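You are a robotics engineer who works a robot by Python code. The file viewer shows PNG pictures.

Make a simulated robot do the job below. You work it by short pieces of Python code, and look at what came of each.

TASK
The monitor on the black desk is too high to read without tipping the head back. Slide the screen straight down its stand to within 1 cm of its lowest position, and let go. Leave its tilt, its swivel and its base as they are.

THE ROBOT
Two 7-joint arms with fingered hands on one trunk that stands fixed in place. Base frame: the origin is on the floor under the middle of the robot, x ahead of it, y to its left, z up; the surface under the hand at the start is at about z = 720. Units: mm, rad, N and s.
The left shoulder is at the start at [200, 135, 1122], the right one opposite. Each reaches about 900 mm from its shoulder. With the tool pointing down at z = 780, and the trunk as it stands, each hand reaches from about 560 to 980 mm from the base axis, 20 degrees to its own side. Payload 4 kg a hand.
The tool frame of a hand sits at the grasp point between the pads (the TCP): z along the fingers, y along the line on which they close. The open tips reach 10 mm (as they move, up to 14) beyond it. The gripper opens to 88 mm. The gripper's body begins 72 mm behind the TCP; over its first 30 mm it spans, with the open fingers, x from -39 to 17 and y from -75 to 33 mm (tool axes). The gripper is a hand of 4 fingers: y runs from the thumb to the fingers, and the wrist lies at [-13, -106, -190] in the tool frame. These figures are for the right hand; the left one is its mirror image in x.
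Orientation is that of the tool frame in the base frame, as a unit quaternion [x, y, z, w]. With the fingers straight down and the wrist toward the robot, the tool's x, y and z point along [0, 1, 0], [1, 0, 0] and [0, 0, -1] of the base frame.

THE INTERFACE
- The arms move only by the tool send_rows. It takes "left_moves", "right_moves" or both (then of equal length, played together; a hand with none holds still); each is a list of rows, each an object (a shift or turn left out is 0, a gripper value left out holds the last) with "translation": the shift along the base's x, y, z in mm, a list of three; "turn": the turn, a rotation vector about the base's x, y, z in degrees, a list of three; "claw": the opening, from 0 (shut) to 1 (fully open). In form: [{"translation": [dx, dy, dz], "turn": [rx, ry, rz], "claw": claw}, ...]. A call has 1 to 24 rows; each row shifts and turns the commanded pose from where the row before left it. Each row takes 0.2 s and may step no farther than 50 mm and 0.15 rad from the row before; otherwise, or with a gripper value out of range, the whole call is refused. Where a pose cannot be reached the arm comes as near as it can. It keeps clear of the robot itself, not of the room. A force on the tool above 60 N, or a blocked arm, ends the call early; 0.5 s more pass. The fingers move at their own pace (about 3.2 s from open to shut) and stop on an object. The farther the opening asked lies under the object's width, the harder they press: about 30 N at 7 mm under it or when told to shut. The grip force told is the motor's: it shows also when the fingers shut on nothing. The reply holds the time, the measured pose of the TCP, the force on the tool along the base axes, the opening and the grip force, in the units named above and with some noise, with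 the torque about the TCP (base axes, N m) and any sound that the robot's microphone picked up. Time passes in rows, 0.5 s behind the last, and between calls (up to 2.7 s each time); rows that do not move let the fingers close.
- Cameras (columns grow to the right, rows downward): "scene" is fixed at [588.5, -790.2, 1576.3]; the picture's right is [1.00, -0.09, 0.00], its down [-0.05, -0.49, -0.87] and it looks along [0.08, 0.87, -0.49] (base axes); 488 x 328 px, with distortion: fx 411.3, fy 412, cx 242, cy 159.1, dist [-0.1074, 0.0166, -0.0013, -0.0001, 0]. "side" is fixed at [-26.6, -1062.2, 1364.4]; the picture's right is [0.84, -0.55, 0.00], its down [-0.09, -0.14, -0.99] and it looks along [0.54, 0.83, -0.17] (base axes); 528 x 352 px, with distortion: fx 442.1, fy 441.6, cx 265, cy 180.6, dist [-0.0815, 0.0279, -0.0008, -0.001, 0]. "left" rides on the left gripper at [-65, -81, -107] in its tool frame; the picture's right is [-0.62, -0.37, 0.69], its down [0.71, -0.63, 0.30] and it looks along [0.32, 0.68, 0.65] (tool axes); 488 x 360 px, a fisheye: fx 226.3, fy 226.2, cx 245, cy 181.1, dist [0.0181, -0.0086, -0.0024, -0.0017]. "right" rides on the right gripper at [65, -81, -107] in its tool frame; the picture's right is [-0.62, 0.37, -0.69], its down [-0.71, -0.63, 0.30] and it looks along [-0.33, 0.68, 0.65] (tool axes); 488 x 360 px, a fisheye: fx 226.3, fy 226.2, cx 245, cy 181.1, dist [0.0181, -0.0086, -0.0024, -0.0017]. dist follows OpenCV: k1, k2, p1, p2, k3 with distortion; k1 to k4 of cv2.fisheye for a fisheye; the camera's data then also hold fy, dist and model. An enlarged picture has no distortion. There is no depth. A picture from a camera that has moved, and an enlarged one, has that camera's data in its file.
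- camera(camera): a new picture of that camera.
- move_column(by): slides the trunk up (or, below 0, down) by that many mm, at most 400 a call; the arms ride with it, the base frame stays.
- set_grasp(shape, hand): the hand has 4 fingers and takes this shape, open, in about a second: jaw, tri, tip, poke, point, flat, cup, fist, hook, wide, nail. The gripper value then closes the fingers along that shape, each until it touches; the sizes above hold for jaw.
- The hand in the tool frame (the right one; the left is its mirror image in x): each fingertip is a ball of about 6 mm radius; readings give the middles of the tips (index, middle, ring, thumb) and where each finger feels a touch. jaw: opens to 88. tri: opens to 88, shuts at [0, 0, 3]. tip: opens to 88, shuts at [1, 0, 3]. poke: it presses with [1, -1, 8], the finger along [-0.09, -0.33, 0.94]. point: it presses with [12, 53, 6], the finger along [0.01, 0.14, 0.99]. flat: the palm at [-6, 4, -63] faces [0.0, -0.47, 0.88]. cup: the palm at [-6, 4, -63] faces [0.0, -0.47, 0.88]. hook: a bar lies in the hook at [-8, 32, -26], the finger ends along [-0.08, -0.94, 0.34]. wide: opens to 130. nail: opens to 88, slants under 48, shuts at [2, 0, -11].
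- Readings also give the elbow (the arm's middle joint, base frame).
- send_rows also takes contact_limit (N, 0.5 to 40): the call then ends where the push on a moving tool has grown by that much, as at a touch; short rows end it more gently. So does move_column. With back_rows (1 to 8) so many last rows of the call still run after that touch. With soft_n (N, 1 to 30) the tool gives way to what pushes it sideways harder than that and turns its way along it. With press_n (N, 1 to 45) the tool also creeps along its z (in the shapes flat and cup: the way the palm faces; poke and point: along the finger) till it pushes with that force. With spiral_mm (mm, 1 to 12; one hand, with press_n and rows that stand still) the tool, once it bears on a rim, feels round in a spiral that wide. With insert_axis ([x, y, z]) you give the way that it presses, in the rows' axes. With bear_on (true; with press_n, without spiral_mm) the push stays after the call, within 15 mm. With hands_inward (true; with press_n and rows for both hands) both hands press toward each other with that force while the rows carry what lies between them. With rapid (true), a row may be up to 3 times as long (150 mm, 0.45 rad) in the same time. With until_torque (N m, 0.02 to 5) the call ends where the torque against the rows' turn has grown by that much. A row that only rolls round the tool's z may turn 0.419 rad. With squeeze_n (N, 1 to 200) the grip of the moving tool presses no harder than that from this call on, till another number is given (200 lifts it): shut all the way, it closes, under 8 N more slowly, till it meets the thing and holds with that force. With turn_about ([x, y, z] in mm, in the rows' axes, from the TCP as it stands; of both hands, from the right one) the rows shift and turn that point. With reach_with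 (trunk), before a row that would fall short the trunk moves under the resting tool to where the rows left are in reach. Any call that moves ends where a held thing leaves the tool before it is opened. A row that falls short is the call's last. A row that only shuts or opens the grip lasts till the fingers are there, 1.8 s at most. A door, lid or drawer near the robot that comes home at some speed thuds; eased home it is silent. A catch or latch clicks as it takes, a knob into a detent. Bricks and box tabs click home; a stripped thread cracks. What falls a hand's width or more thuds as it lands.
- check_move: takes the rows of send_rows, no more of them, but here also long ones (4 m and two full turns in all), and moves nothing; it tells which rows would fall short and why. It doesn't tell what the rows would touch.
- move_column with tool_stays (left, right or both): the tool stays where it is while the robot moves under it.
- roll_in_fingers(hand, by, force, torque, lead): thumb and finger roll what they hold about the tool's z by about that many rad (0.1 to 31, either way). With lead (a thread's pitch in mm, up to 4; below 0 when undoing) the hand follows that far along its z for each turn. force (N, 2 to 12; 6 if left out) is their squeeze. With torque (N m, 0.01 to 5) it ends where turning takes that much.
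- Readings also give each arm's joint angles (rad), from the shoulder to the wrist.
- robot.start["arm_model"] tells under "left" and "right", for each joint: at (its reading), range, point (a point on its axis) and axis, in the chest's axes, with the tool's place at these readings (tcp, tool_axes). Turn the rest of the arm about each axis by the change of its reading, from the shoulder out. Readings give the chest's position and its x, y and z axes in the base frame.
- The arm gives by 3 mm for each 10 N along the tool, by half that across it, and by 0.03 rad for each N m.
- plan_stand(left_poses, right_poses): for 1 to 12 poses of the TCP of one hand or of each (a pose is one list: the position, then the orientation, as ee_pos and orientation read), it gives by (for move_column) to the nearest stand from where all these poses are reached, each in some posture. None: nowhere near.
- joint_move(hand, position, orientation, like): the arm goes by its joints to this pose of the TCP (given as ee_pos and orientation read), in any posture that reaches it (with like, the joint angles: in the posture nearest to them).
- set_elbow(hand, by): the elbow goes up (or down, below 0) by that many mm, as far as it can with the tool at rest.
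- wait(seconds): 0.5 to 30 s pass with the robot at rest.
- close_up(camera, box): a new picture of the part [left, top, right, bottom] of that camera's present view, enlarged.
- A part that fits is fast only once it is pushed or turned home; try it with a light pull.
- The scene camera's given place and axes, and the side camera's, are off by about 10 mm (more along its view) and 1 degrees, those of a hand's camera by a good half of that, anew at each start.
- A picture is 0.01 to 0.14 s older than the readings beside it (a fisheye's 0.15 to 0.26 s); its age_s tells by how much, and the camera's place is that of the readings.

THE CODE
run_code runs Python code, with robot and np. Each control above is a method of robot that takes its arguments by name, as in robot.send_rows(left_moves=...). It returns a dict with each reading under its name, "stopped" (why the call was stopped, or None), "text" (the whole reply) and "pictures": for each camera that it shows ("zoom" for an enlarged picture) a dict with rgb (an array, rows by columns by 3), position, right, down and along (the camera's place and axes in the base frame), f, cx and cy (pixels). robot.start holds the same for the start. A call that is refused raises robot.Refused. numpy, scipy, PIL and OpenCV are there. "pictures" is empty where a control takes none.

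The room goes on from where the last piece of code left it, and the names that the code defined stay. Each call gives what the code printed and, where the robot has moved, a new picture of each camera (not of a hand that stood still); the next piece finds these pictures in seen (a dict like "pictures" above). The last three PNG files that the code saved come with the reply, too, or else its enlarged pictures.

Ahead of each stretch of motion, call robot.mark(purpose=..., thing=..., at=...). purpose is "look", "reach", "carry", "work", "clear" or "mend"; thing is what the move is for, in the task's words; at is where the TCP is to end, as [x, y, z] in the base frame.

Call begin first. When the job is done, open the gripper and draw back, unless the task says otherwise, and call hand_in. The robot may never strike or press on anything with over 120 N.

Request:
begin()

```text
The code runs in /workdir/runs/start0.
clock: 0.0
left_ee_pos: [548.1, 330.7, 1236.0]
left_orientation: [0.707, 0.707, 0.0, 0.0]
left_contact_force: [0.4, 0.2, 0.9]
left_wrist_torque: [-0.02, 0.0, 0.01]
left_opening: 87.6
left_gripper_force: 0.1
left_shape: jaw
left_fingertips: [[-4.5, 48.8, 1.8], [9.1, 49.9, 3.5], [23.1, 49.7, 0.3], [0.1, -50.2, 1.8]]
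left_joint angles: [0.59, -0.098, -0.112, 1.963, 0.539, 0.833, -0.984]
left_elbow: [200.7, 136.3, 1483.2]
right_ee_pos: [445.7, -289.1, 1251.1]
right_orientation: [0.707, 0.707, -0.001, -0.001]
right_contact_force: [0.5, 0.7, 0.3]
right_wrist_torque: [-0.01, 0.03, -0.03]
right_opening: 87.2
right_gripper_force: 0.1
right_shape: jaw
right_fingertips: [[4.6, 49.2, 1.3], [-9.5, 50.1, 3.4], [-23.1, 50.2, 0.5], [0.4, -50.6, 1.5]]
right_joint angles: [0.272, -0.442, -0.393, 2.164, 0.284, 0.888, -0.798]
right_elbow: [77.8, -116.1, 1462.0]
trunk travel left (down, up): [-577.0, 193.0]
chest position: [201.6, 0.2, 1122.6]
chest axes: [[1.0, 0.0002, -0.0009], [-0.0002, 1.0, 0.0], [0.0009, 0.0, 1.0]]
at 0 s; pictures: scene, right, left, side
```

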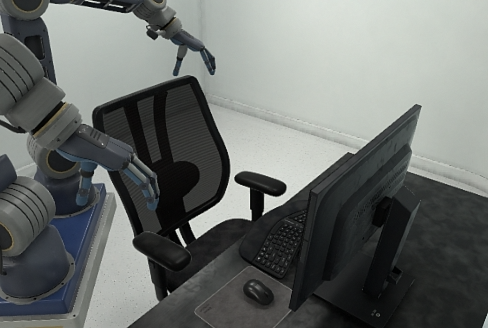

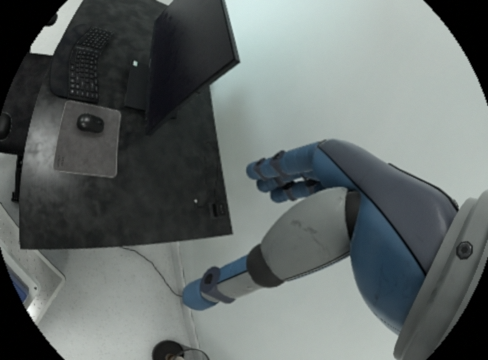

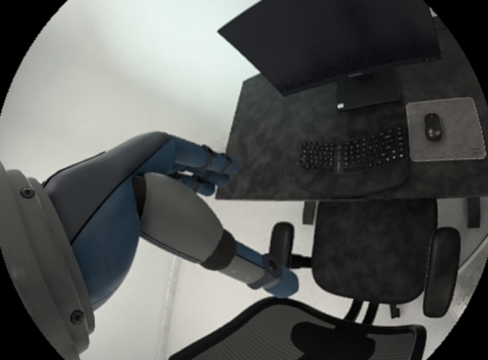

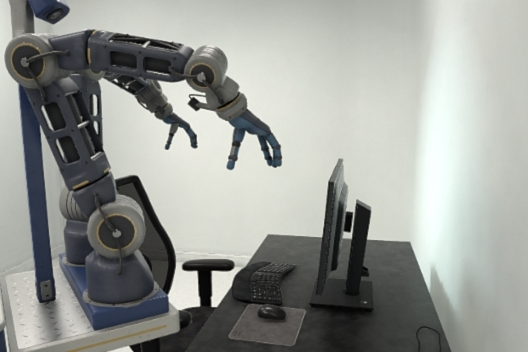

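```python
import json
print(robot.start.keys())
print(robot.start['arm_model'])
for k,v in robot.start['pictures'].items():
    print(k,{a:b for a,b in v.items() if a!='rgb'})
z1=robot.close_up(camera='side',box=[280,145,410,325])
z2=robot.close_up(camera='scene',box=[270,90,450,328])
for z in (z1,z2):
    p=z['pictures']['zoom'];print(p['rgb'].shape,{a:b for a,b in p.items() if a!='rgb'})
```

```text
dict_keys(['stopped', 'text', 'clock', 'left_ee_pos', 'left_orientation', 'left_contact_force', 'left_wrist_torque', 'left_opening', 'left_gripper_force', 'left_shape', 'left_fingertips', 'left_joint angles', 'left_elbow', 'right_ee_pos', 'right_orientation', 'right_contact_force', 'right_wrist_torque', 'right_opening', 'right_gripper_force', 'right_shape', 'right_fingertips', 'right_joint angles', 'right_elbow', 'trunk travel left (down, up)', 'chest position', 'chest axes', 'pictures', 'arm_model'])
{'left': {'at': [0.59079, -0.09756, -0.1124, 1.96297, 0.53966, 0.83252, -0.98384], 'range': [[-2.16421, 2.16421], [-1.46608, 2.05949], [-2.56563, 2.56563], [0.03491, 2.56563], [-2.86234, 2.86234], [-2.00713, 2.00713], [-3.00197, 3.00197]], 'point': [[-0.9, 135.0, -149.5], [-1.0, 135.0, 0.5], [-9.9, 129.1, 108.1], [-2.4, 139.2, 362.7], [80.4, 209.5, 368.5], [239.6, 343.3, 305.4], [281.8, 343.3, 249.5]], 'axis': [[-0.0009, 0.0, 1.0], [-0.557, 0.8305, -0.0005], [0.0818, 0.0543, -0.9952], [-0.6461, 0.7631, -0.0115], [-0.7325, -0.6158, 0.2903], [-0.6645, 0.5539, -0.5016], [-0.6025, 0.0, 0.7981]], 'slides': [False, False, False, False, False, False, False], 'tcp': [345.7, 330.7, 115.7], 'tool_axes': [[0.0001, 1.0, 0.0001], [1.0, -0.0001, 0.0008], [0.0008, 0.0001, -1.0]]}, 'right': {'at': [0.27262, -0.44209, -0.39218, 2.16438, 0.28519, 0.88802, -0.79727], 'range': [[-2.16421, 2.16421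], [-1.46608, 2.05949], [-2.56563, 2.56563], [0.03491, 2.56563], [-2.86234, 2.86234], [-2.00713, 2.00713], [-3.00197, 3.00197]], 'point': [[-0.9, -135.0, -149.5], [-1.0, -135.0, 0.5], [-45.7, -122.6, 98.1], [-123.9, -115.5, 340.7], [-39.0, -181.1, 358.5], [137.5, -301.9, 320.0], [179.7, -302.0, 264.1]], 'axis': [[0.0009, 0.0, -1.0], [0.2692, 0.9631, 0.0003], [-0.4129, 0.1152, 0.9035], [0.5813, 0.797, 0.1641], [0.8121, -0.5559, -0.1771], [0.5719, 0.6983, 0.4304], [0.6021, -0.001, -0.7984]], 'slides': [False, False, False, False, False, False, False], 'tcp': [243.5, -289.5, 130.2], 'tool_axes': [[0.0009, 1.0, -0.0005], [1.0, -0.0009, 0.0003], [0.0003, -0.0005, -1.0]]}}
scene {'position': array([ 588.5, -790.2, 1576.3]), 'right': array([ 0.9958, -0.0918,  0.    ]), 'down': array([-0.0451, -0.4888, -0.8712]), 'along': array([ 0.08  ,  0.8675, -0.4909]), 'f': 411.3, 'cx': 242.0, 'cy': 159.1, 'fy': 412.0, 'dist': array([-1.074e-01,  1.660e-02, -1.300e-03, -1.000e-04,  0.000e+00]), 'model': 'radial', 'age_s': 0.128}
right {'position': array([ 364.1, -223.7, 1357.5]), 'right': array([ 0.3688, -0.6205,  0.6921]), 'down': array([-0.6311, -0.7138, -0.3037]), 'along': array([ 0.6825, -0.3247, -0.6548]), 'f': 226.3, 'cx': 245.0, 'cy': 181.1, 'fy': 226.2, 'dist': array([ 0.0181, -0.0086, -0.0024, -0.0017]), 'model': 'fisheye', 'age_s': 0.169}
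left {'position': array([ 465.7,  264.6, 1342.5]), 'right': array([-0.3695, -0.6198, -0.6923]), 'down': array([-0.6298,  0.7148, -0.3038]), 'along': array([ 0.6832,  0.3238, -0.6545]), 'f': 226.3, 'cx': 245.0, 'cy': 181.1, 'fy': 226.2, 'dist': array([ 0.0181, -0.0086, -0.0024, -0.0017]), 'model': 'fisheye', 'age_s': 0.184}
side {'position': array([  -26.6, -1062.2,  1364.4]), 'right': array([ 0.8368, -0.5476,  0.    ]), 'down': array([-0.0905, -0.1382, -0.9863]), 'along': array([ 0.54  ,  0.8253, -0.1652]), 'f': 442.1, 'cx': 265.0, 'cy': 180.6, 'fy': 441.6, 'dist': array([-0.0815,  0.0279, -0.0008, -0.001 ,  0.    ]), 'model': 'radial', 'age_s': 0.123}
(354, 528, 3) {'position': array([  -26.6, -1062.2,  1364.4]), 'right': array([ 0.8368, -0.5476,  0.    ]), 'down': array([-0.0905, -0.1382, -0.9863]), 'along': array([ 0.54  ,  0.8253, -0.1652]), 'f': 854.5, 'cx': 106.6, 'cy': 69.4, 'age_s': 0.123}
(327, 488, 3) {'position': array([ 588.5, -790.2, 1576.3]), 'right': array([ 0.9958, -0.0918,  0.    ]), 'down': array([-0.0451, -0.4888, -0.8712]), 'along': array([ 0.08  ,  0.8675, -0.4909]), 'f': 542.5, 'cx': 131.9, 'cy': 93.5, 'age_s': 0.128}
at 0 s; pictures: 002_zoom.png, 003_zoom.png
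```

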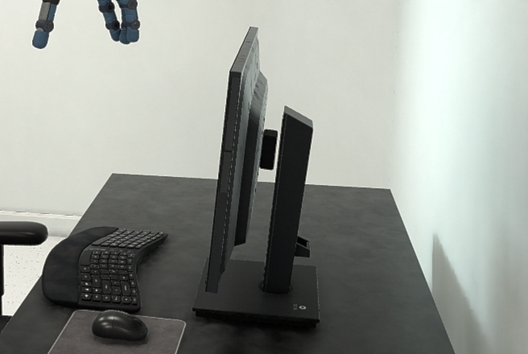

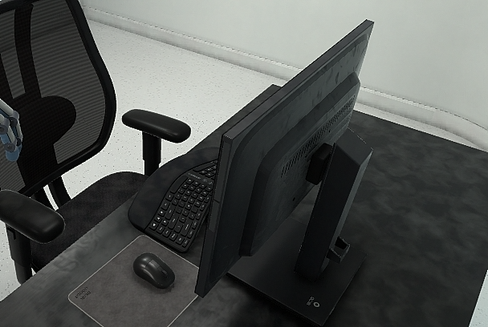

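```python
from PIL import Image
import cv2
Z={}
def zoom(name,cam,box,scale=2,gamma=0.6):
    p=robot.close_up(camera=cam,box=box)['pictures']['zoom']
    Z[name]=p
    im=(255*(p['rgb']/255.)**gamma).astype(np.uint8)
    im=cv2.resize(im,None,fx=scale,fy=scale,interpolation=cv2.INTER_CUBIC)
    Image.fromarray(im).save(name+'.png')
    print(name,p['rgb'].shape,{a:b for a,b in p.items() if a!='rgb'})
    return p
zoom('s_top','side',[295,150,415,230])
zoom('s_bot','side',[290,240,410,320])
zoom('c_top','scene',[290,95,455,205])
```

```text
s_top (354, 528, 3) {'position': array([  -26.6, -1062.2,  1364.4]), 'right': array([ 0.8368, -0.5476,  0.    ]), 'down': array([-0.0905, -0.1382, -0.9863]), 'along': array([ 0.54  ,  0.8253, -0.1652]), 'f': 1918.3, 'cx': -130.4, 'cy': 135.4, 'age_s': 0.123}
s_bot (354, 528, 3) {'position': array([  -26.6, -1062.2,  1364.4]), 'right': array([ 0.8368, -0.5476,  0.    ]), 'down': array([-0.0905, -0.1382, -0.9863]), 'along': array([ 0.54  ,  0.8253, -0.1652]), 'f': 1896.0, 'cx': -106.4, 'cy': -255.5, 'age_s': 0.123}
c_top (327, 488, 3) {'position': array([ 588.5, -790.2, 1576.3]), 'right': array([ 0.9958, -0.0918,  0.    ]), 'down': array([-0.0451, -0.4888, -0.8712]), 'along': array([ 0.08  ,  0.8675, -0.4909]), 'f': 1167.6, 'cx': -136.5, 'cy': 189.9, 'age_s': 0.128}
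at 0 s; pictures: s_top.png, s_bot.png, c_top.png
```

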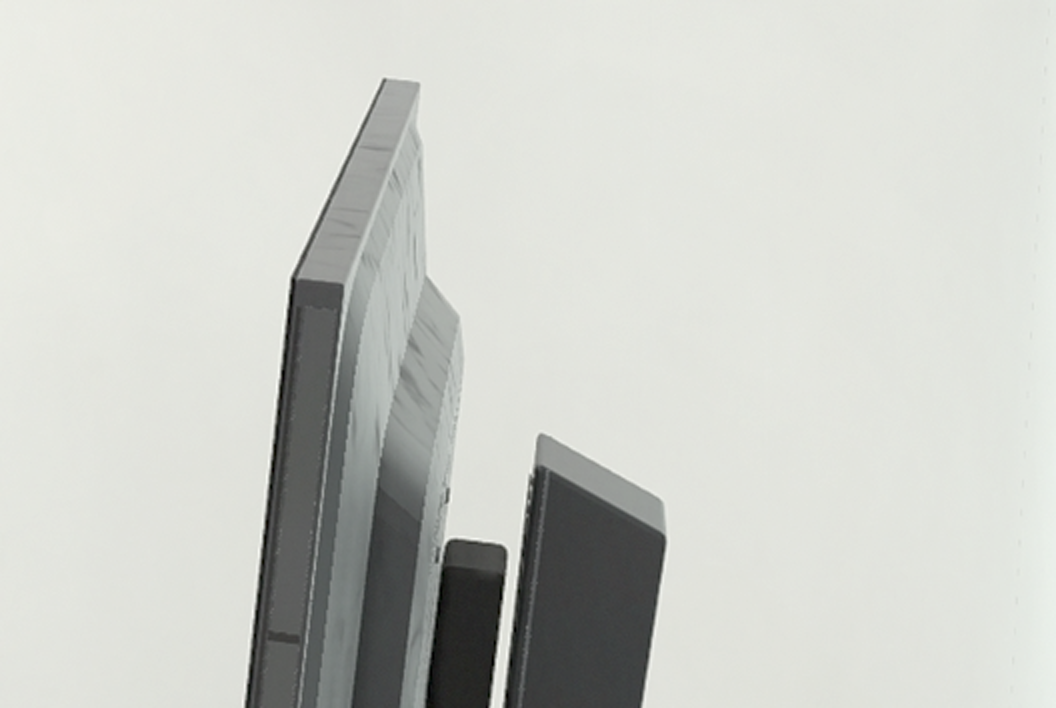

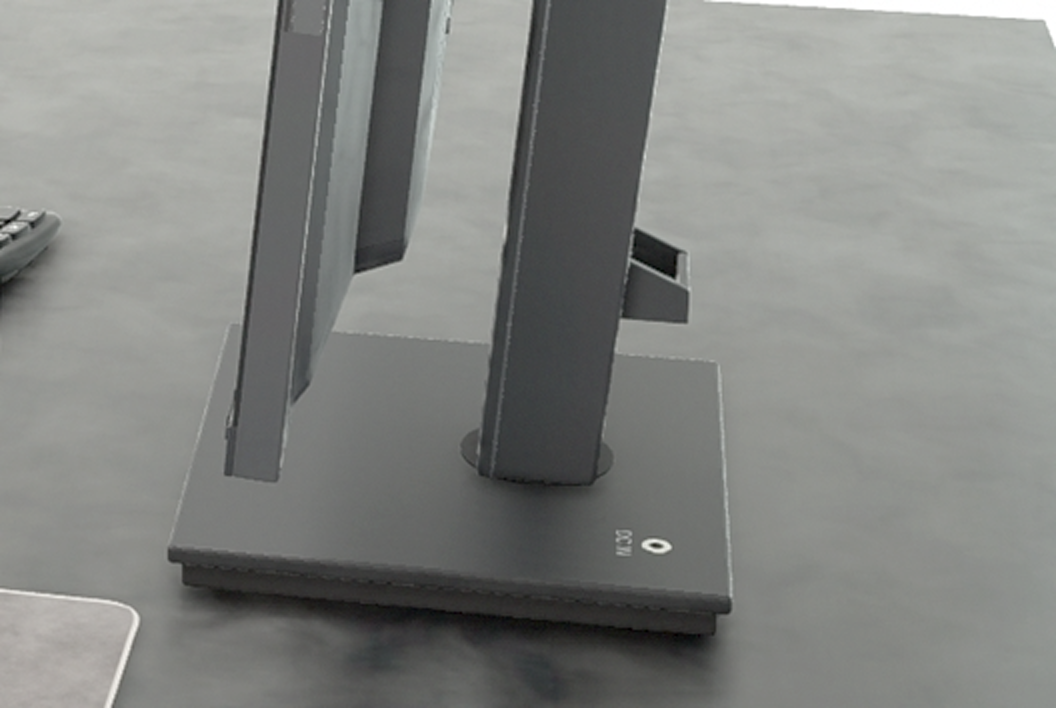

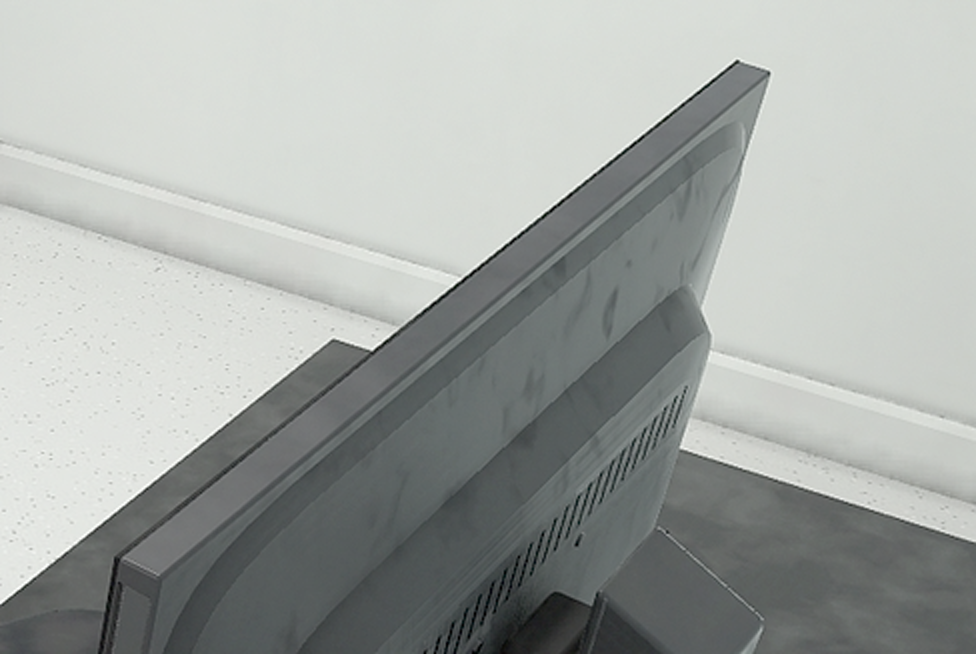

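```python
zoom('c_bot','scene',[260,195,458,328])
zoom('l_mon','left',[205,0,455,170])
zoom('r_mon','right',[80,0,280,148])
```

```text
c_bot (327, 488, 3) {'position': array([ 588.5, -790.2, 1576.3]), 'right': array([ 0.9958, -0.0918,  0.    ]), 'down': array([-0.0451, -0.4888, -0.8712]), 'along': array([ 0.08  ,  0.8675, -0.4909]), 'f': 949.3, 'cx': -39.3, 'cy': -82.8, 'age_s': 0.128}
l_mon (488, 488, 3) {'position': array([ 465.7,  264.6, 1342.5]), 'right': array([-0.3695, -0.6198, -0.6923]), 'down': array([-0.6298,  0.7148, -0.3038]), 'along': array([ 0.6832,  0.3238, -0.6545]), 'f': 205.6, 'cx': 46.7, 'cy': 440.9, 'age_s': 0.184}
r_mon (488, 488, 3) {'position': array([ 364.1, -223.7, 1357.5]), 'right': array([ 0.3688, -0.6205,  0.6921]), 'down': array([-0.6311, -0.7138, -0.3037]), 'along': array([ 0.6825, -0.3247, -0.6548]), 'f': 334.3, 'cx': 421.2, 'cy': 500.0, 'age_s': 0.169}
at 0 s; pictures: c_bot.png, l_mon.png, r_mon.png
```

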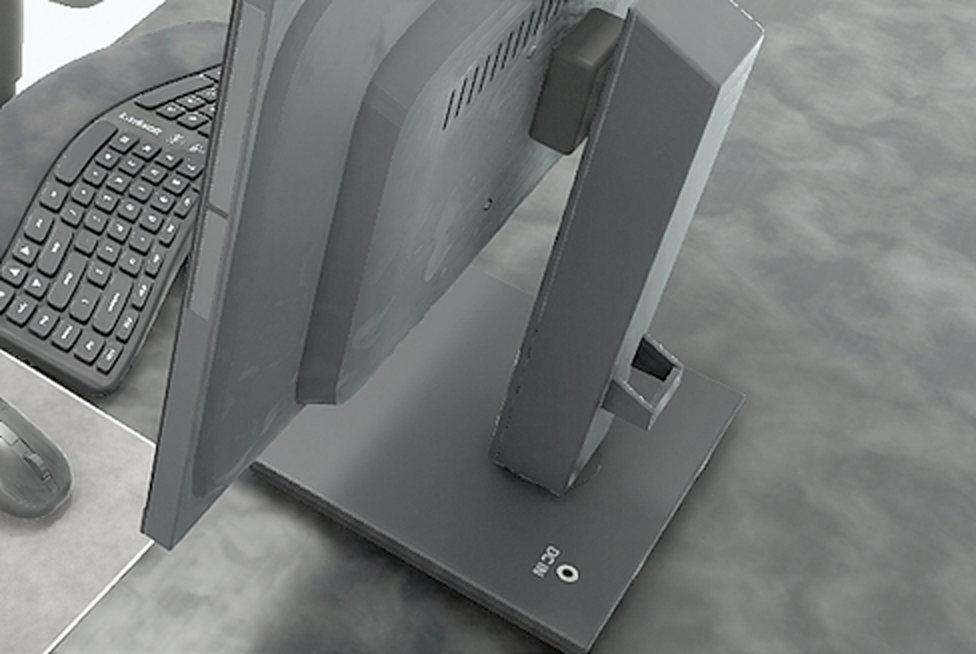

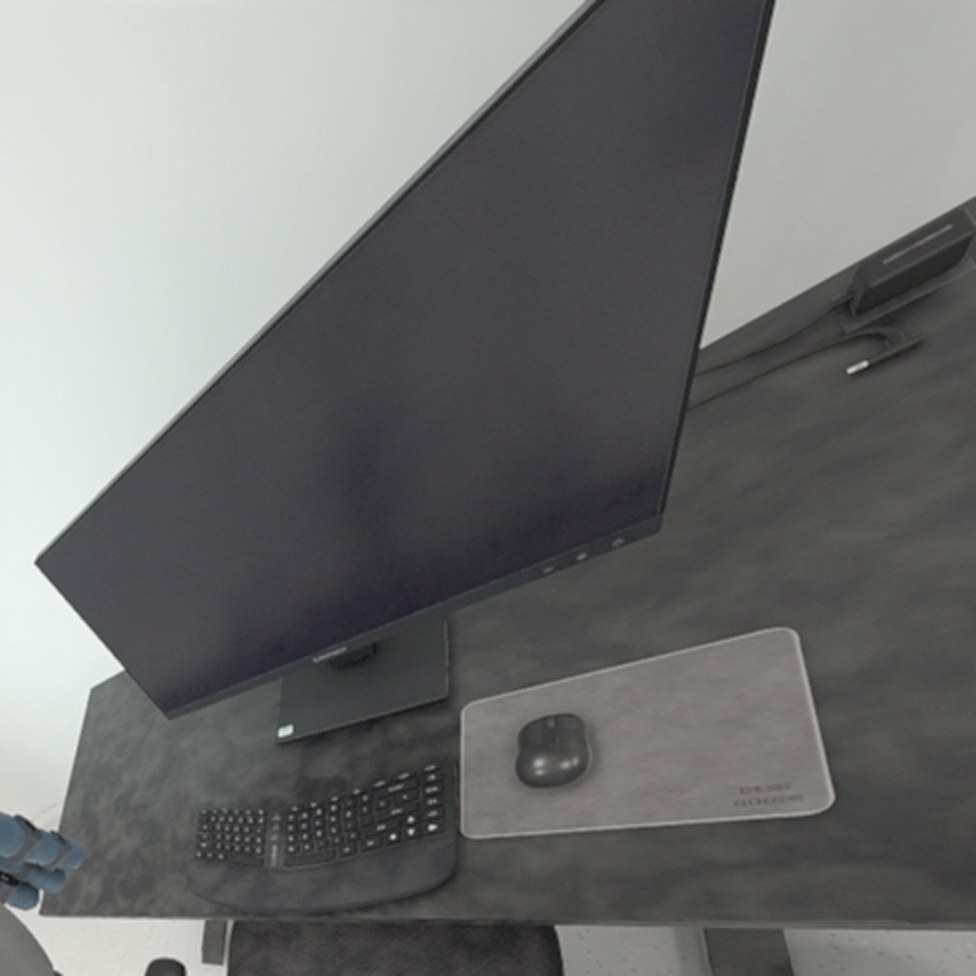

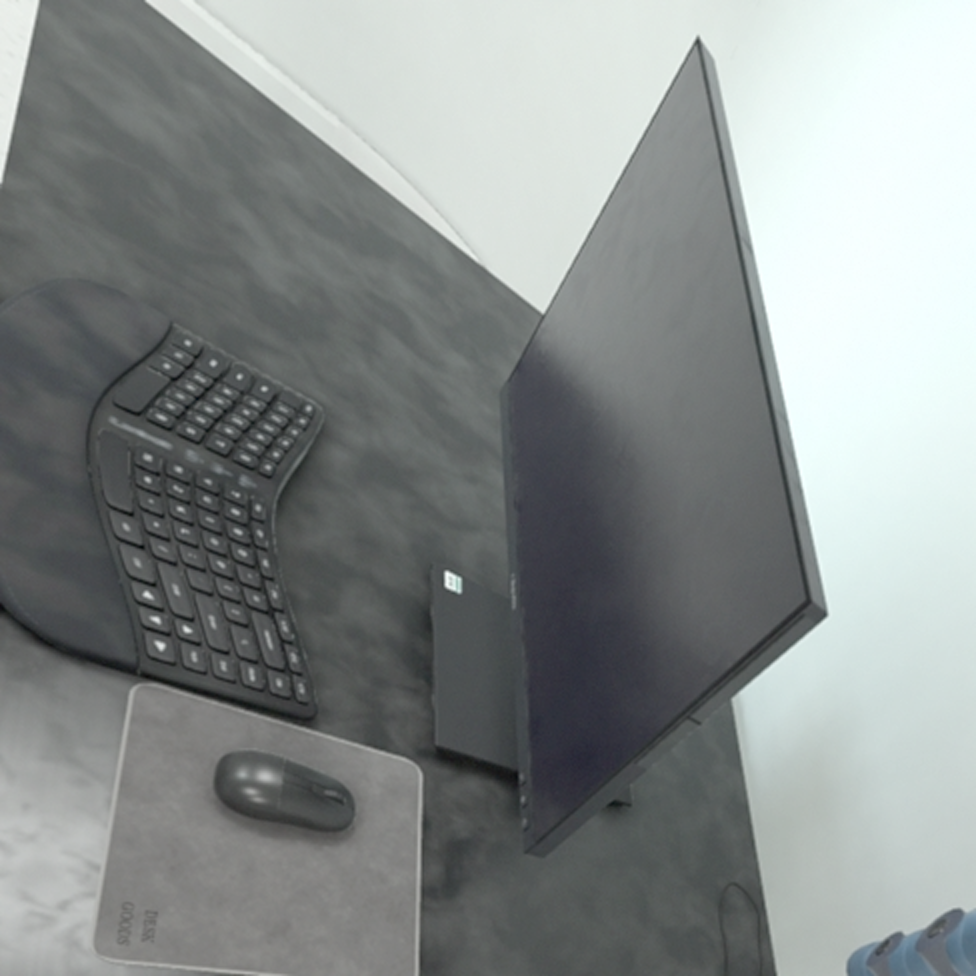

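```python
zoom('s_hands','side',[150,90,300,190])
zoom('c_rhand','scene',[60,140,180,220])
zoom('c_lhand','scene',[150,25,240,85])
```

```text
s_hands (354, 528, 3) {'position': array([  -26.6, -1062.2,  1364.4]), 'right': array([ 0.8368, -0.5476,  0.    ]), 'down': array([-0.0905, -0.1382, -0.9863]), 'along': array([ 0.54  ,  0.8253, -0.1652]), 'f': 1545.4, 'cx': 404.9, 'cy': 320.1, 'age_s': 0.123}
c_rhand (327, 488, 3) {'position': array([ 588.5, -790.2, 1576.3]), 'right': array([ 0.9958, -0.0918,  0.    ]), 'down': array([-0.0451, -0.4888, -0.8712]), 'along': array([ 0.08  ,  0.8675, -0.4909]), 'f': 1614.7, 'cx': 731.9, 'cy': 79.1, 'age_s': 0.128}
c_lhand (327, 488, 3) {'position': array([ 588.5, -790.2, 1576.3]), 'right': array([ 0.9958, -0.0918,  0.    ]), 'down': array([-0.0451, -0.4888, -0.8712]), 'along': array([ 0.08  ,  0.8675, -0.4909]), 'f': 2179.5, 'cx': 497.1, 'cy': 720.3, 'age_s': 0.128}
at 0 s; pictures: s_hands.png, c_rhand.png, c_lhand.png
```

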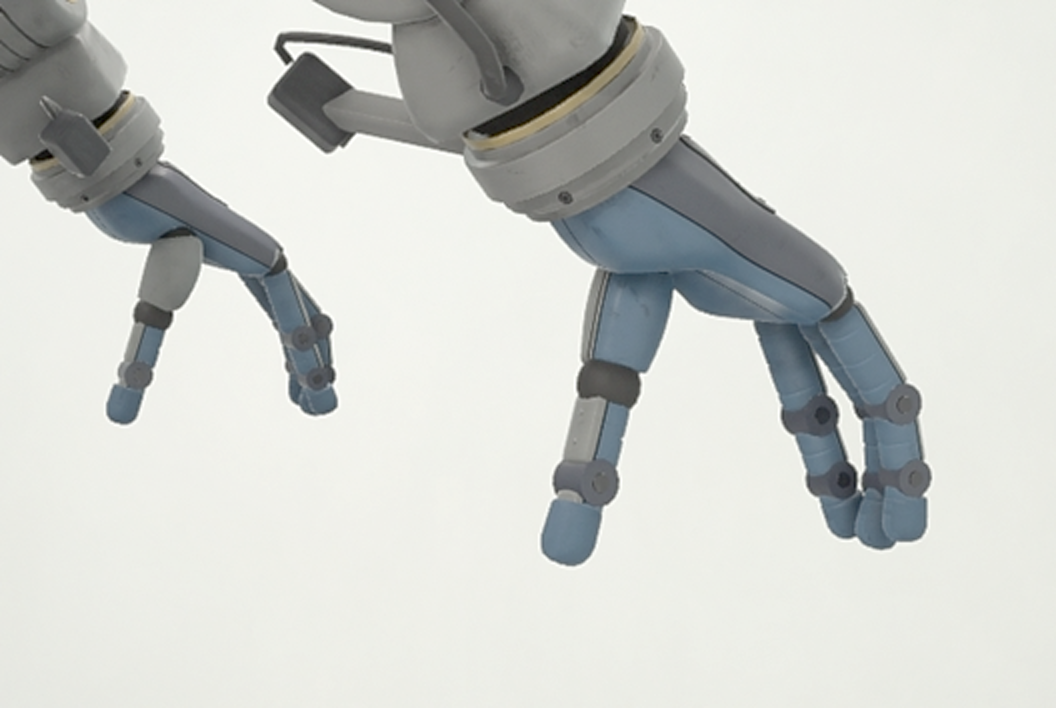

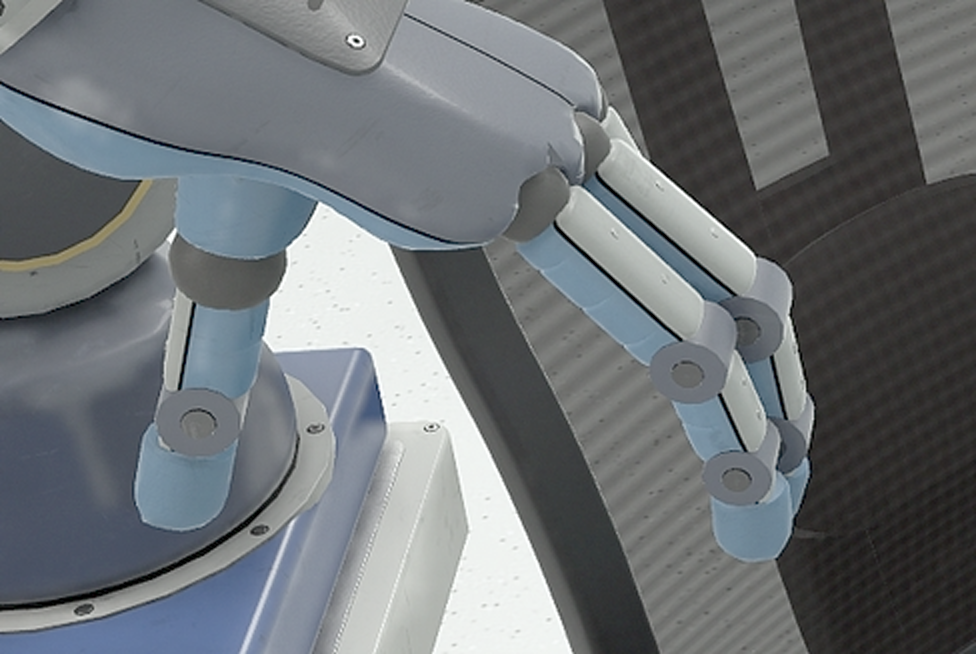

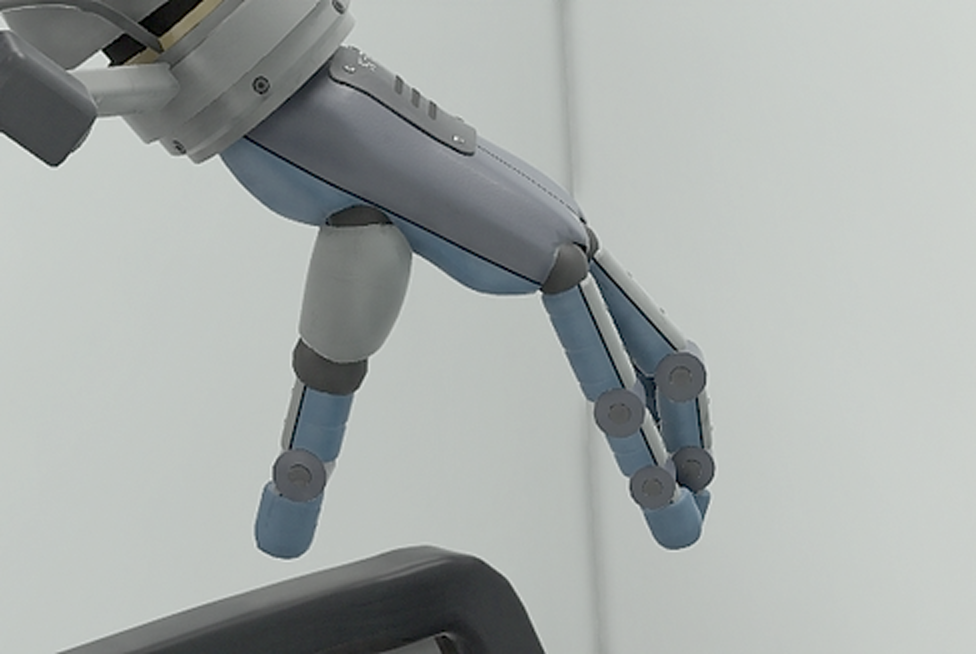

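```python
from scipy.spatial.transform import Rotation as R
from scipy.optimize import least_squares
S=robot.start
def tipw(h,i,s=S): return np.array(s[h+'_ee_pos'])+R.from_quat(s[h+'_orientation']).apply(s[h+'_fingertips'][i])
obs={
'TFL':[('s_top',384,78),('c_top',737,60),('l_mon',35,562),('r_mon',697,37)],
'TBL':[('s_top',420,82),('c_top',770,72)],
'TFR':[('s_top',291,278),('c_top',116,557),('r_mon',810,598)],
'TBR':[('s_top',344,284),('c_top',161,577),('r_mon',828,614)],
'BFR':[('s_bot',225,475),('c_bot',141,531),('l_mon',660,531),('r_mon',526,853)],
'BBR':[('s_bot',278,481),('c_bot',170,550),('r_mon',541,857)],
'BFL':[('l_mon',169,720),('r_mon',501,391)],
'bFR':[('s_bot',168,547),('l_mon',447,695),('r_mon',436,747)],
'bBR':[('s_bot',732,598),('c_bot',586,648)],
'bBL':[('s_bot',719,362),('c_bot',745,396)],
'bFL':[('s_bot',231,325),('l_mon',277,740),('r_mon',433,563)],
'DC':[('s_bot',656,546),('c_bot',567,573)],
'colTFL':[('s_top',541,433),('c_top',661,528)],
'colTBL':[('s_top',663,501),('c_top',763,622)],
'colTBR':[('s_top',664,538),('c_bot',720,86)],
}
known={'rt':(tipw('right',3),[('s_hands',569,545),('c_rhand',180,497)]),
'lt':(tipw('left',3),[('s_hands',122,410),('c_lhand',285,535)]),
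'rr':(tipw('right',2),[('s_hands',905,522),('c_rhand',752,528)]),
'li':(tipw('left',0),[('s_hands',320,401),('c_lhand',676,526)])}
cams='sclr'
def proj(p,X,c=np.zeros(6),sc=2):
    M=np.array([p['right'],p['down'],p['along']])
    v=R.from_rotvec(c[3:]).apply(M@(np.array(X)-p['position'])-c[:3])
    return (np.array([p['f']*v[0]/v[2]+p['cx'],p['f']*v[1]/v[2]+p['cy']])+0.5)*sc-0.5
names=list(obs)
def res(x):
    C={k:x[6*i:6*i+6] for i,k in enumerate(cams)}
    P={n:x[24+3*i:27+3*i] for i,n in enumerate(names)}
    r=[]
    for n in names:
        for im,u,v in obs[n]: r+=list((proj(Z[im],P[n],C[im[0]])-[u,v])/1.5)
    for n,(X,o) in known.items():
        for im,u,v in o: r+=list((proj(Z[im],X,C[im[0]])-[u,v])/5)
    for k in cams:
        s=1 if k in 'sc' else .55
        r+=list(C[k][:3]/(np.array([6,6,10])*s))+list(C[k][3:]/(0.011*s))
    r+=[(P['TFL'][2]-P['TFR'][2])/1,(P['BFL'][2]-P['BFR'][2])/1]
    r+=[(P[a][2]-P['DC'][2])/1 for a in ('bFR','bBR','bBL','bFL')]
    return np.array(r)
x0=np.r_[np.zeros(24),np.tile([850,0,950.],len(names))]
sol=least_squares(res,x0,x_scale='jac')
x=sol.x
C={k:x[6*i:6*i+6] for i,k in enumerate(cams)}
P={n:x[24+3*i:27+3*i] for i,n in enumerate(names)}
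np.set_printoptions(precision=3,suppress=True)
cov=np.linalg.inv(sol.jac.T@sol.jac);sd=np.sqrt(np.diag(cov))
print(sol.cost,np.abs(sol.fun).max())
for k in C: print(k,C[k])
for i,n in enumerate(names): print(n,P[n].round(1),sd[24+3*i:27+3*i].round(1))
e=P['TFL']-P['TFR'];print('width',np.linalg.norm(e),'yaw',np.degrees(np.arctan2(-e[0],e[1])))
e2=P['bFL']-P['bFR'];print('base',np.linalg.norm(e2),np.degrees(np.arctan2(-e2[0],e2[1])))
top=(P['TFL']+P['TFR']+P['TBL']+P['TBR'])/4;print(top)
u=e/np.linalg.norm(e);n=np.array([u[1],-u[0],0])
for k in P: print(k,np.array([(P[k]-top)@n,(P[k]-top)@u,P[k][2]]).round(1))
```

```text
15.640340184308817 1.7009033187930527
s [-4.63  -4.888 -3.268  0.002 -0.003 -0.007]
c [-8.39  -5.079 12.155 -0.004  0.006 -0.016]
l [-1.447  1.034 -2.852  0.005 -0.001  0.005]
r [ 0.886 -0.131  6.412  0.004 -0.008 -0.002]
TFL [1135.4  191.  1169.3] [2.9 3.  1.7]
TBL [1145.4  178.7 1167.9] [3.5 4.1 2. ]
TFR [ 752.8 -180.1 1169.2] [1.5 1.4 1.3]
TBR [ 764.4 -191.2 1167.7] [1.6 1.4 1.3]
BFR [ 732.  -159.8  842.5] [1.9 1.8 2.2]
BBR [ 744.3 -170.8  841. ] [1.9 1.8 2.3]
BFL [1120.7  215.4  842.6] [4.5 3.4 2.4]
bFR [818.9 -24.6 741.5] [2.3 2.3 2.7]
bBR [ 962.1 -171.3  741.2] [3.1 2.2 2.8]
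bBL [1121.2  -17.   741.4] [3.8 2.8 2.9]
bFL [978.8 129.5 741.4] [3.  2.9 2.8]
DC [ 970.5 -126.   741.4] [3.1 2.2 2.7]
colTFL [1019.8  -25.2 1060.3] [2.8 2.6 1.9]
colTBL [1049.8  -60.5 1036.3] [3.  2.5 2.1]
colTBR [1010.2  -98.1 1034.8] [2.9 2.4 2. ]
width 533.0163322540261 yaw -45.86921937031574
base 222.14736254803137 -46.04741574950944
[ 949.519   -0.389 1168.53 ]
TFL [  -8.   266.7 1169.3]
TBL [   7.9  265.3 1167.9]
TFR [  -8.  -266.3 1169.2]
TBR [   8.1 -265.7 1167.7]
BFR [ -37.1 -267.2  842.5]
BBR [ -20.5 -266.   841. ]
BFL [-35.7 273.  842.6]
bFR [ -73.6 -110.8  741.5]
bBR [ 131.5 -110.1  741.2]
bBL [131.5 111.6 741.4]
bFL [-72.9 111.4 741.4]
DC [104.7 -72.5 741.4]
colTFL [  66.7   33.1 1060.3]
colTBL [ 113.    30.1 1036.3]
colTBR [ 112.4  -24.5 1034.8]
at 0 s; pictures: none, as the robot has not moved
```

```python
R0=R.from_matrix(np.array([[0,1,0],[1,0,0],[0,0,-1.]]).T)
palm=np.array([6,4,-63.])
def pose_for(yaw,pitch,pt):
    Rt=R.from_euler('z',yaw,degrees=True)*R.from_euler('y',pitch,degrees=True)*R0
    return np.array(pt)-Rt.apply(palm),Rt
p0=np.array(S['left_ee_pos']);Rs=R.from_quat(S['left_orientation'])
for yaw in (-46,-40):
    pt,Rt=pose_for(yaw,-27,top+[0,0,35])
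    rows=[{'translation':list(pt-p0),'turn':list((Rt*Rs.inv()).as_rotvec(degrees=True))},{'translation':[0,0,-135]}]
    print(yaw,pt,robot.check_move(left_moves=rows)['text'])
zoom('s_mid','side',[310,190,400,250])
zoom('s_all0','side',[220,140,475,310])
zoom('l_under','left',[300,45,420,125])
```

```text
-46 [ 962.595  -22.567 1145.581] every row is in reach
left fingertips at the last pose, as now bent (base frame): [[989.0, -58.0, 1032.0], [1000.0, -49.0, 1031.0], [1009.0, -39.0, 1034.0], [931.0, 9.0, 988.0]]
-40 [ 964.842  -21.079 1145.581] every row is in reach
left fingertips at the last pose, as now bent (base frame): [[994.0, -54.0, 1032.0], [1004.0, -44.0, 1031.0], [1012.0, -32.0, 1034.0], [930.0, 7.0, 988.0]]
s_mid (354, 528, 3) {'position': array([  -26.6, -1062.2,  1364.4]), 'right': array([ 0.837, -0.548,  0.   ]), 'down': array([-0.09 , -0.138, -0.986]), 'along': array([ 0.54 ,  0.825, -0.165]), 'f': 2551.7, 'cx': -259.9, 'cy': -53.0, 'age_s': 0.123}
s_all0 (354, 528, 3) {'position': array([  -26.6, -1062.2,  1364.4]), 'right': array([ 0.837, -0.548,  0.   ]), 'down': array([-0.09 , -0.138, -0.986]), 'along': array([ 0.54 ,  0.825, -0.165]), 'f': 894.6, 'cx': 91.7, 'cy': 84.3, 'age_s': 0.123}
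l_under (488, 488, 3) {'position': array([ 465.7,  264.6, 1342.5]), 'right': array([-0.369, -0.62 , -0.692]), 'down': array([-0.63 ,  0.715, -0.304]), 'along': array([ 0.683,  0.324, -0.654]), 'f': 537.1, 'cx': -135.9, 'cy': 555.7, 'age_s': 0.184}
at 0 s; pictures: scene, side, s_mid.png, s_all0.png, l_under.png
```

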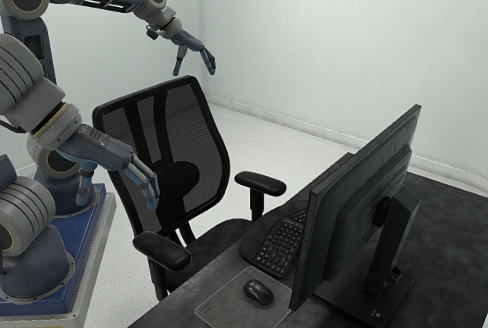

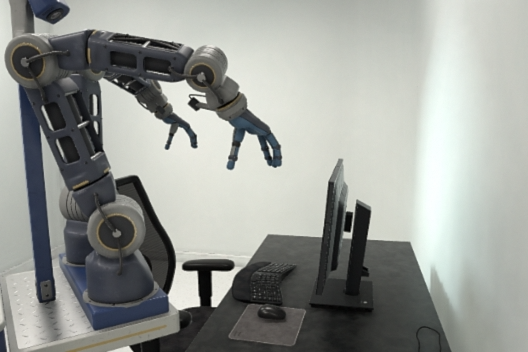

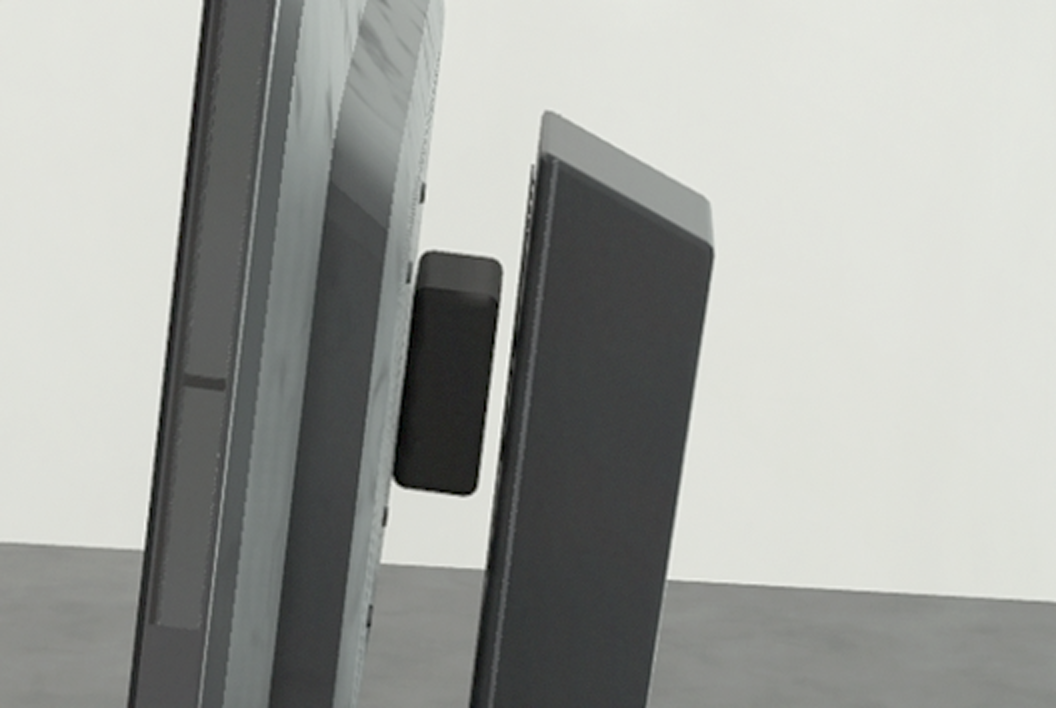

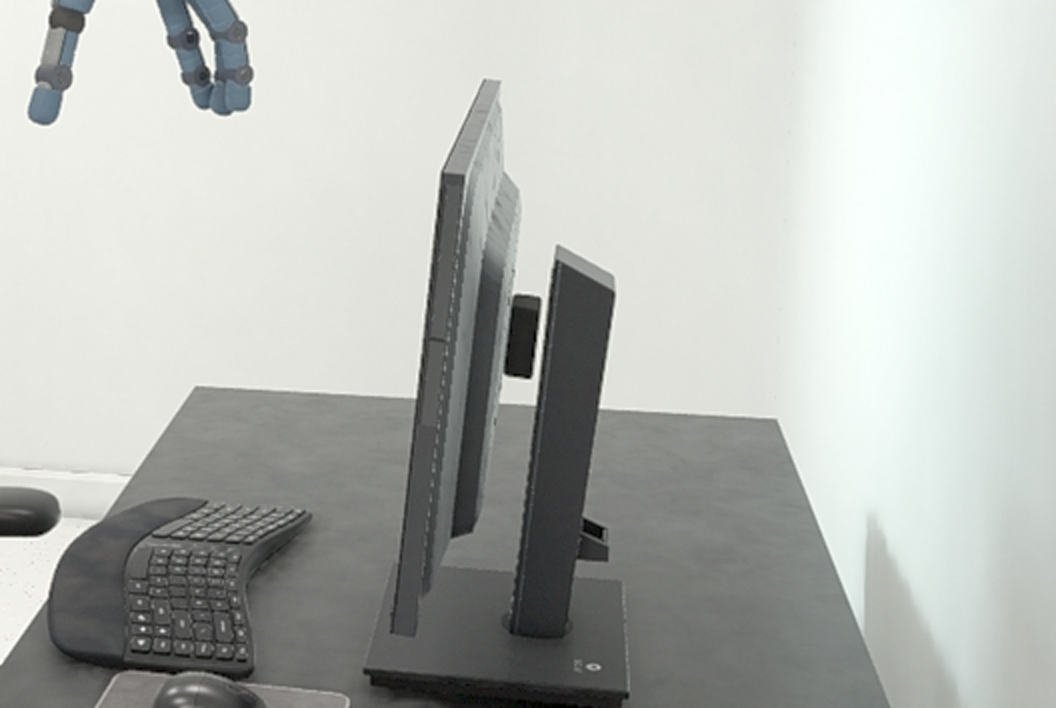

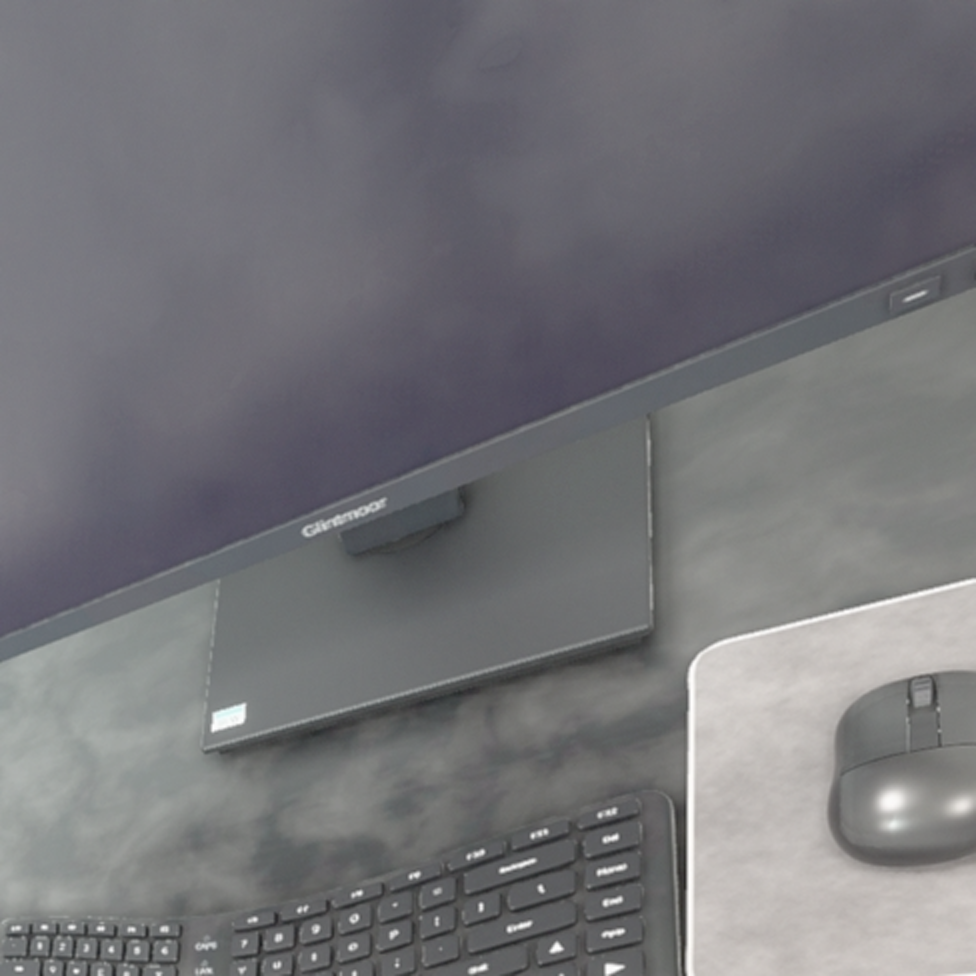

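```python
def ray(im,uu,vv,sc=2):
    p=Z[im];c=C[im[0]]
    M=np.array([p['right'],p['down'],p['along']])
    q=(np.array([uu,vv])+.5)/sc-.5
    d=np.array([(q[0]-p['cx'])/p['f'],(q[1]-p['cy'])/p['f'],1])
    Mi=np.linalg.inv(M)
    return p['position']+Mi@c[:3],Mi@R.from_rotvec(c[3:]).inv().apply(d)
def onu(im,uu,vv,u0):
    o,d=ray(im,uu,vv);t=(u0-(o-top)@u)/(d@u);X=o+t*d
    return np.array([(X-top)@n,u0,X[2]]).round(1)
print('col back top',onu('s_top',664,538,-27),'bot',onu('s_bot',596,484,-27))
print('col front top',onu('s_mid',539,160,-25),'bot',onu('s_bot',478,472,-25))
print('carriage',onu('s_mid',499,298,-30),onu('s_mid',477,490,-30),onu('s_mid',416,290,-30))
pa,Ra=pose_for(-46,-27,top+[0,0,35])
robot.mark(purpose='reach',thing='top edge of the monitor screen',at=[float(a) for a in pa-[0,0,35]])
r=robot.set_grasp(shape='flat',hand='left');print(r['text'])
for t in r['left_fingertips']:
    d=Ra.apply(np.array(t)-palm);print(np.array([d@n,d@u,d[2]]).round(1))
zoom('c_lhand1','scene',[140,10,245,80]);zoom('s_lhand1','side',[130,85,230,152]);
```

```text
col back top [ 112.3  -27.  1035.4] bot [ 82.3 -27.  743.8]
col front top [  65.2  -25.  1058.3] bot [ 37.3 -25.  743.8]
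carriage [  55.5  -30.  1019.6] [ 50.9 -30.  963.9] [  32.6  -30.  1020.8]
clock: 0.9
left_ee_pos: [548.3, 330.7, 1236.2]
left_orientation: [0.707, 0.707, 0.0, 0.0]
left_contact_force: [-0.1, -0.9, 0.6]
left_wrist_torque: [0.02, 0.0, 0.0]
left_opening: 0.2
left_gripper_force: 0.0
left_shape: flat
left_fingertips: [[-9.3, 78.4, -18.1], [8.4, 84.4, -12.5], [27.2, 79.1, -17.3], [-42.0, 42.6, -37.2]]
left_joint angles: [0.59, -0.096, -0.112, 1.962, 0.538, 0.834, -0.983]
left_elbow: [200.7, 136.3, 1483.2]
right_ee_pos: [445.7, -289.1, 1251.4]
right_orientation: [0.707, 0.707, -0.001, -0.001]
right_contact_force: [0.9, -0.3, 0.6]
right_wrist_torque: [0.02, 0.01, 0.0]
right_opening: 87.7
right_gripper_force: 0.1
right_shape: jaw
right_fingertips: [[4.6, 49.2, 1.3], [-9.5, 50.1, 3.4], [-23.1, 50.2, 0.5], [0.4, -50.6, 1.5]]
right_joint angles: [0.272, -0.442, -0.391, 2.162, 0.284, 0.89, -0.796]
right_elbow: [76.8, -113.9, 1464.1]
trunk travel left (down, up): [-577.0, 193.0]
chest position: [201.6, 0.1, 1122.6]
chest axes: [[1.0, 0.0, -0.0009], [0.0, 1.0, 0.0], [0.0009, 0.0, 1.0]]
[ 86.6 -15.5  -6.2]
[94.6  2.2 -8.5]
[87.7 21.  -6.6]
[ 46.  -48.1  -5.5]
c_lhand1 (327, 488, 3) {'position': array([ 588.5, -790.2, 1576.3]), 'right': array([ 0.996, -0.092,  0.   ]), 'down': array([-0.045, -0.489, -0.871]), 'along': array([ 0.08 ,  0.868, -0.491]), 'f': 1856.6, 'cx': 472.0, 'cy': 684.9, 'age_s': 0.127}
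s_lhand1 (354, 528, 3) {'position': array([  -26.6, -1062.2,  1364.4]), 'right': array([ 0.837, -0.548,  0.   ]), 'down': array([-0.09 , -0.138, -0.986]), 'along': array([ 0.54 ,  0.825, -0.165]), 'f': 2303.9, 'cx': 710.3, 'cy': 503.4, 'age_s': 0.122}
at 1 s; pictures: scene, left, side, c_lhand1.png, s_lhand1.png
```

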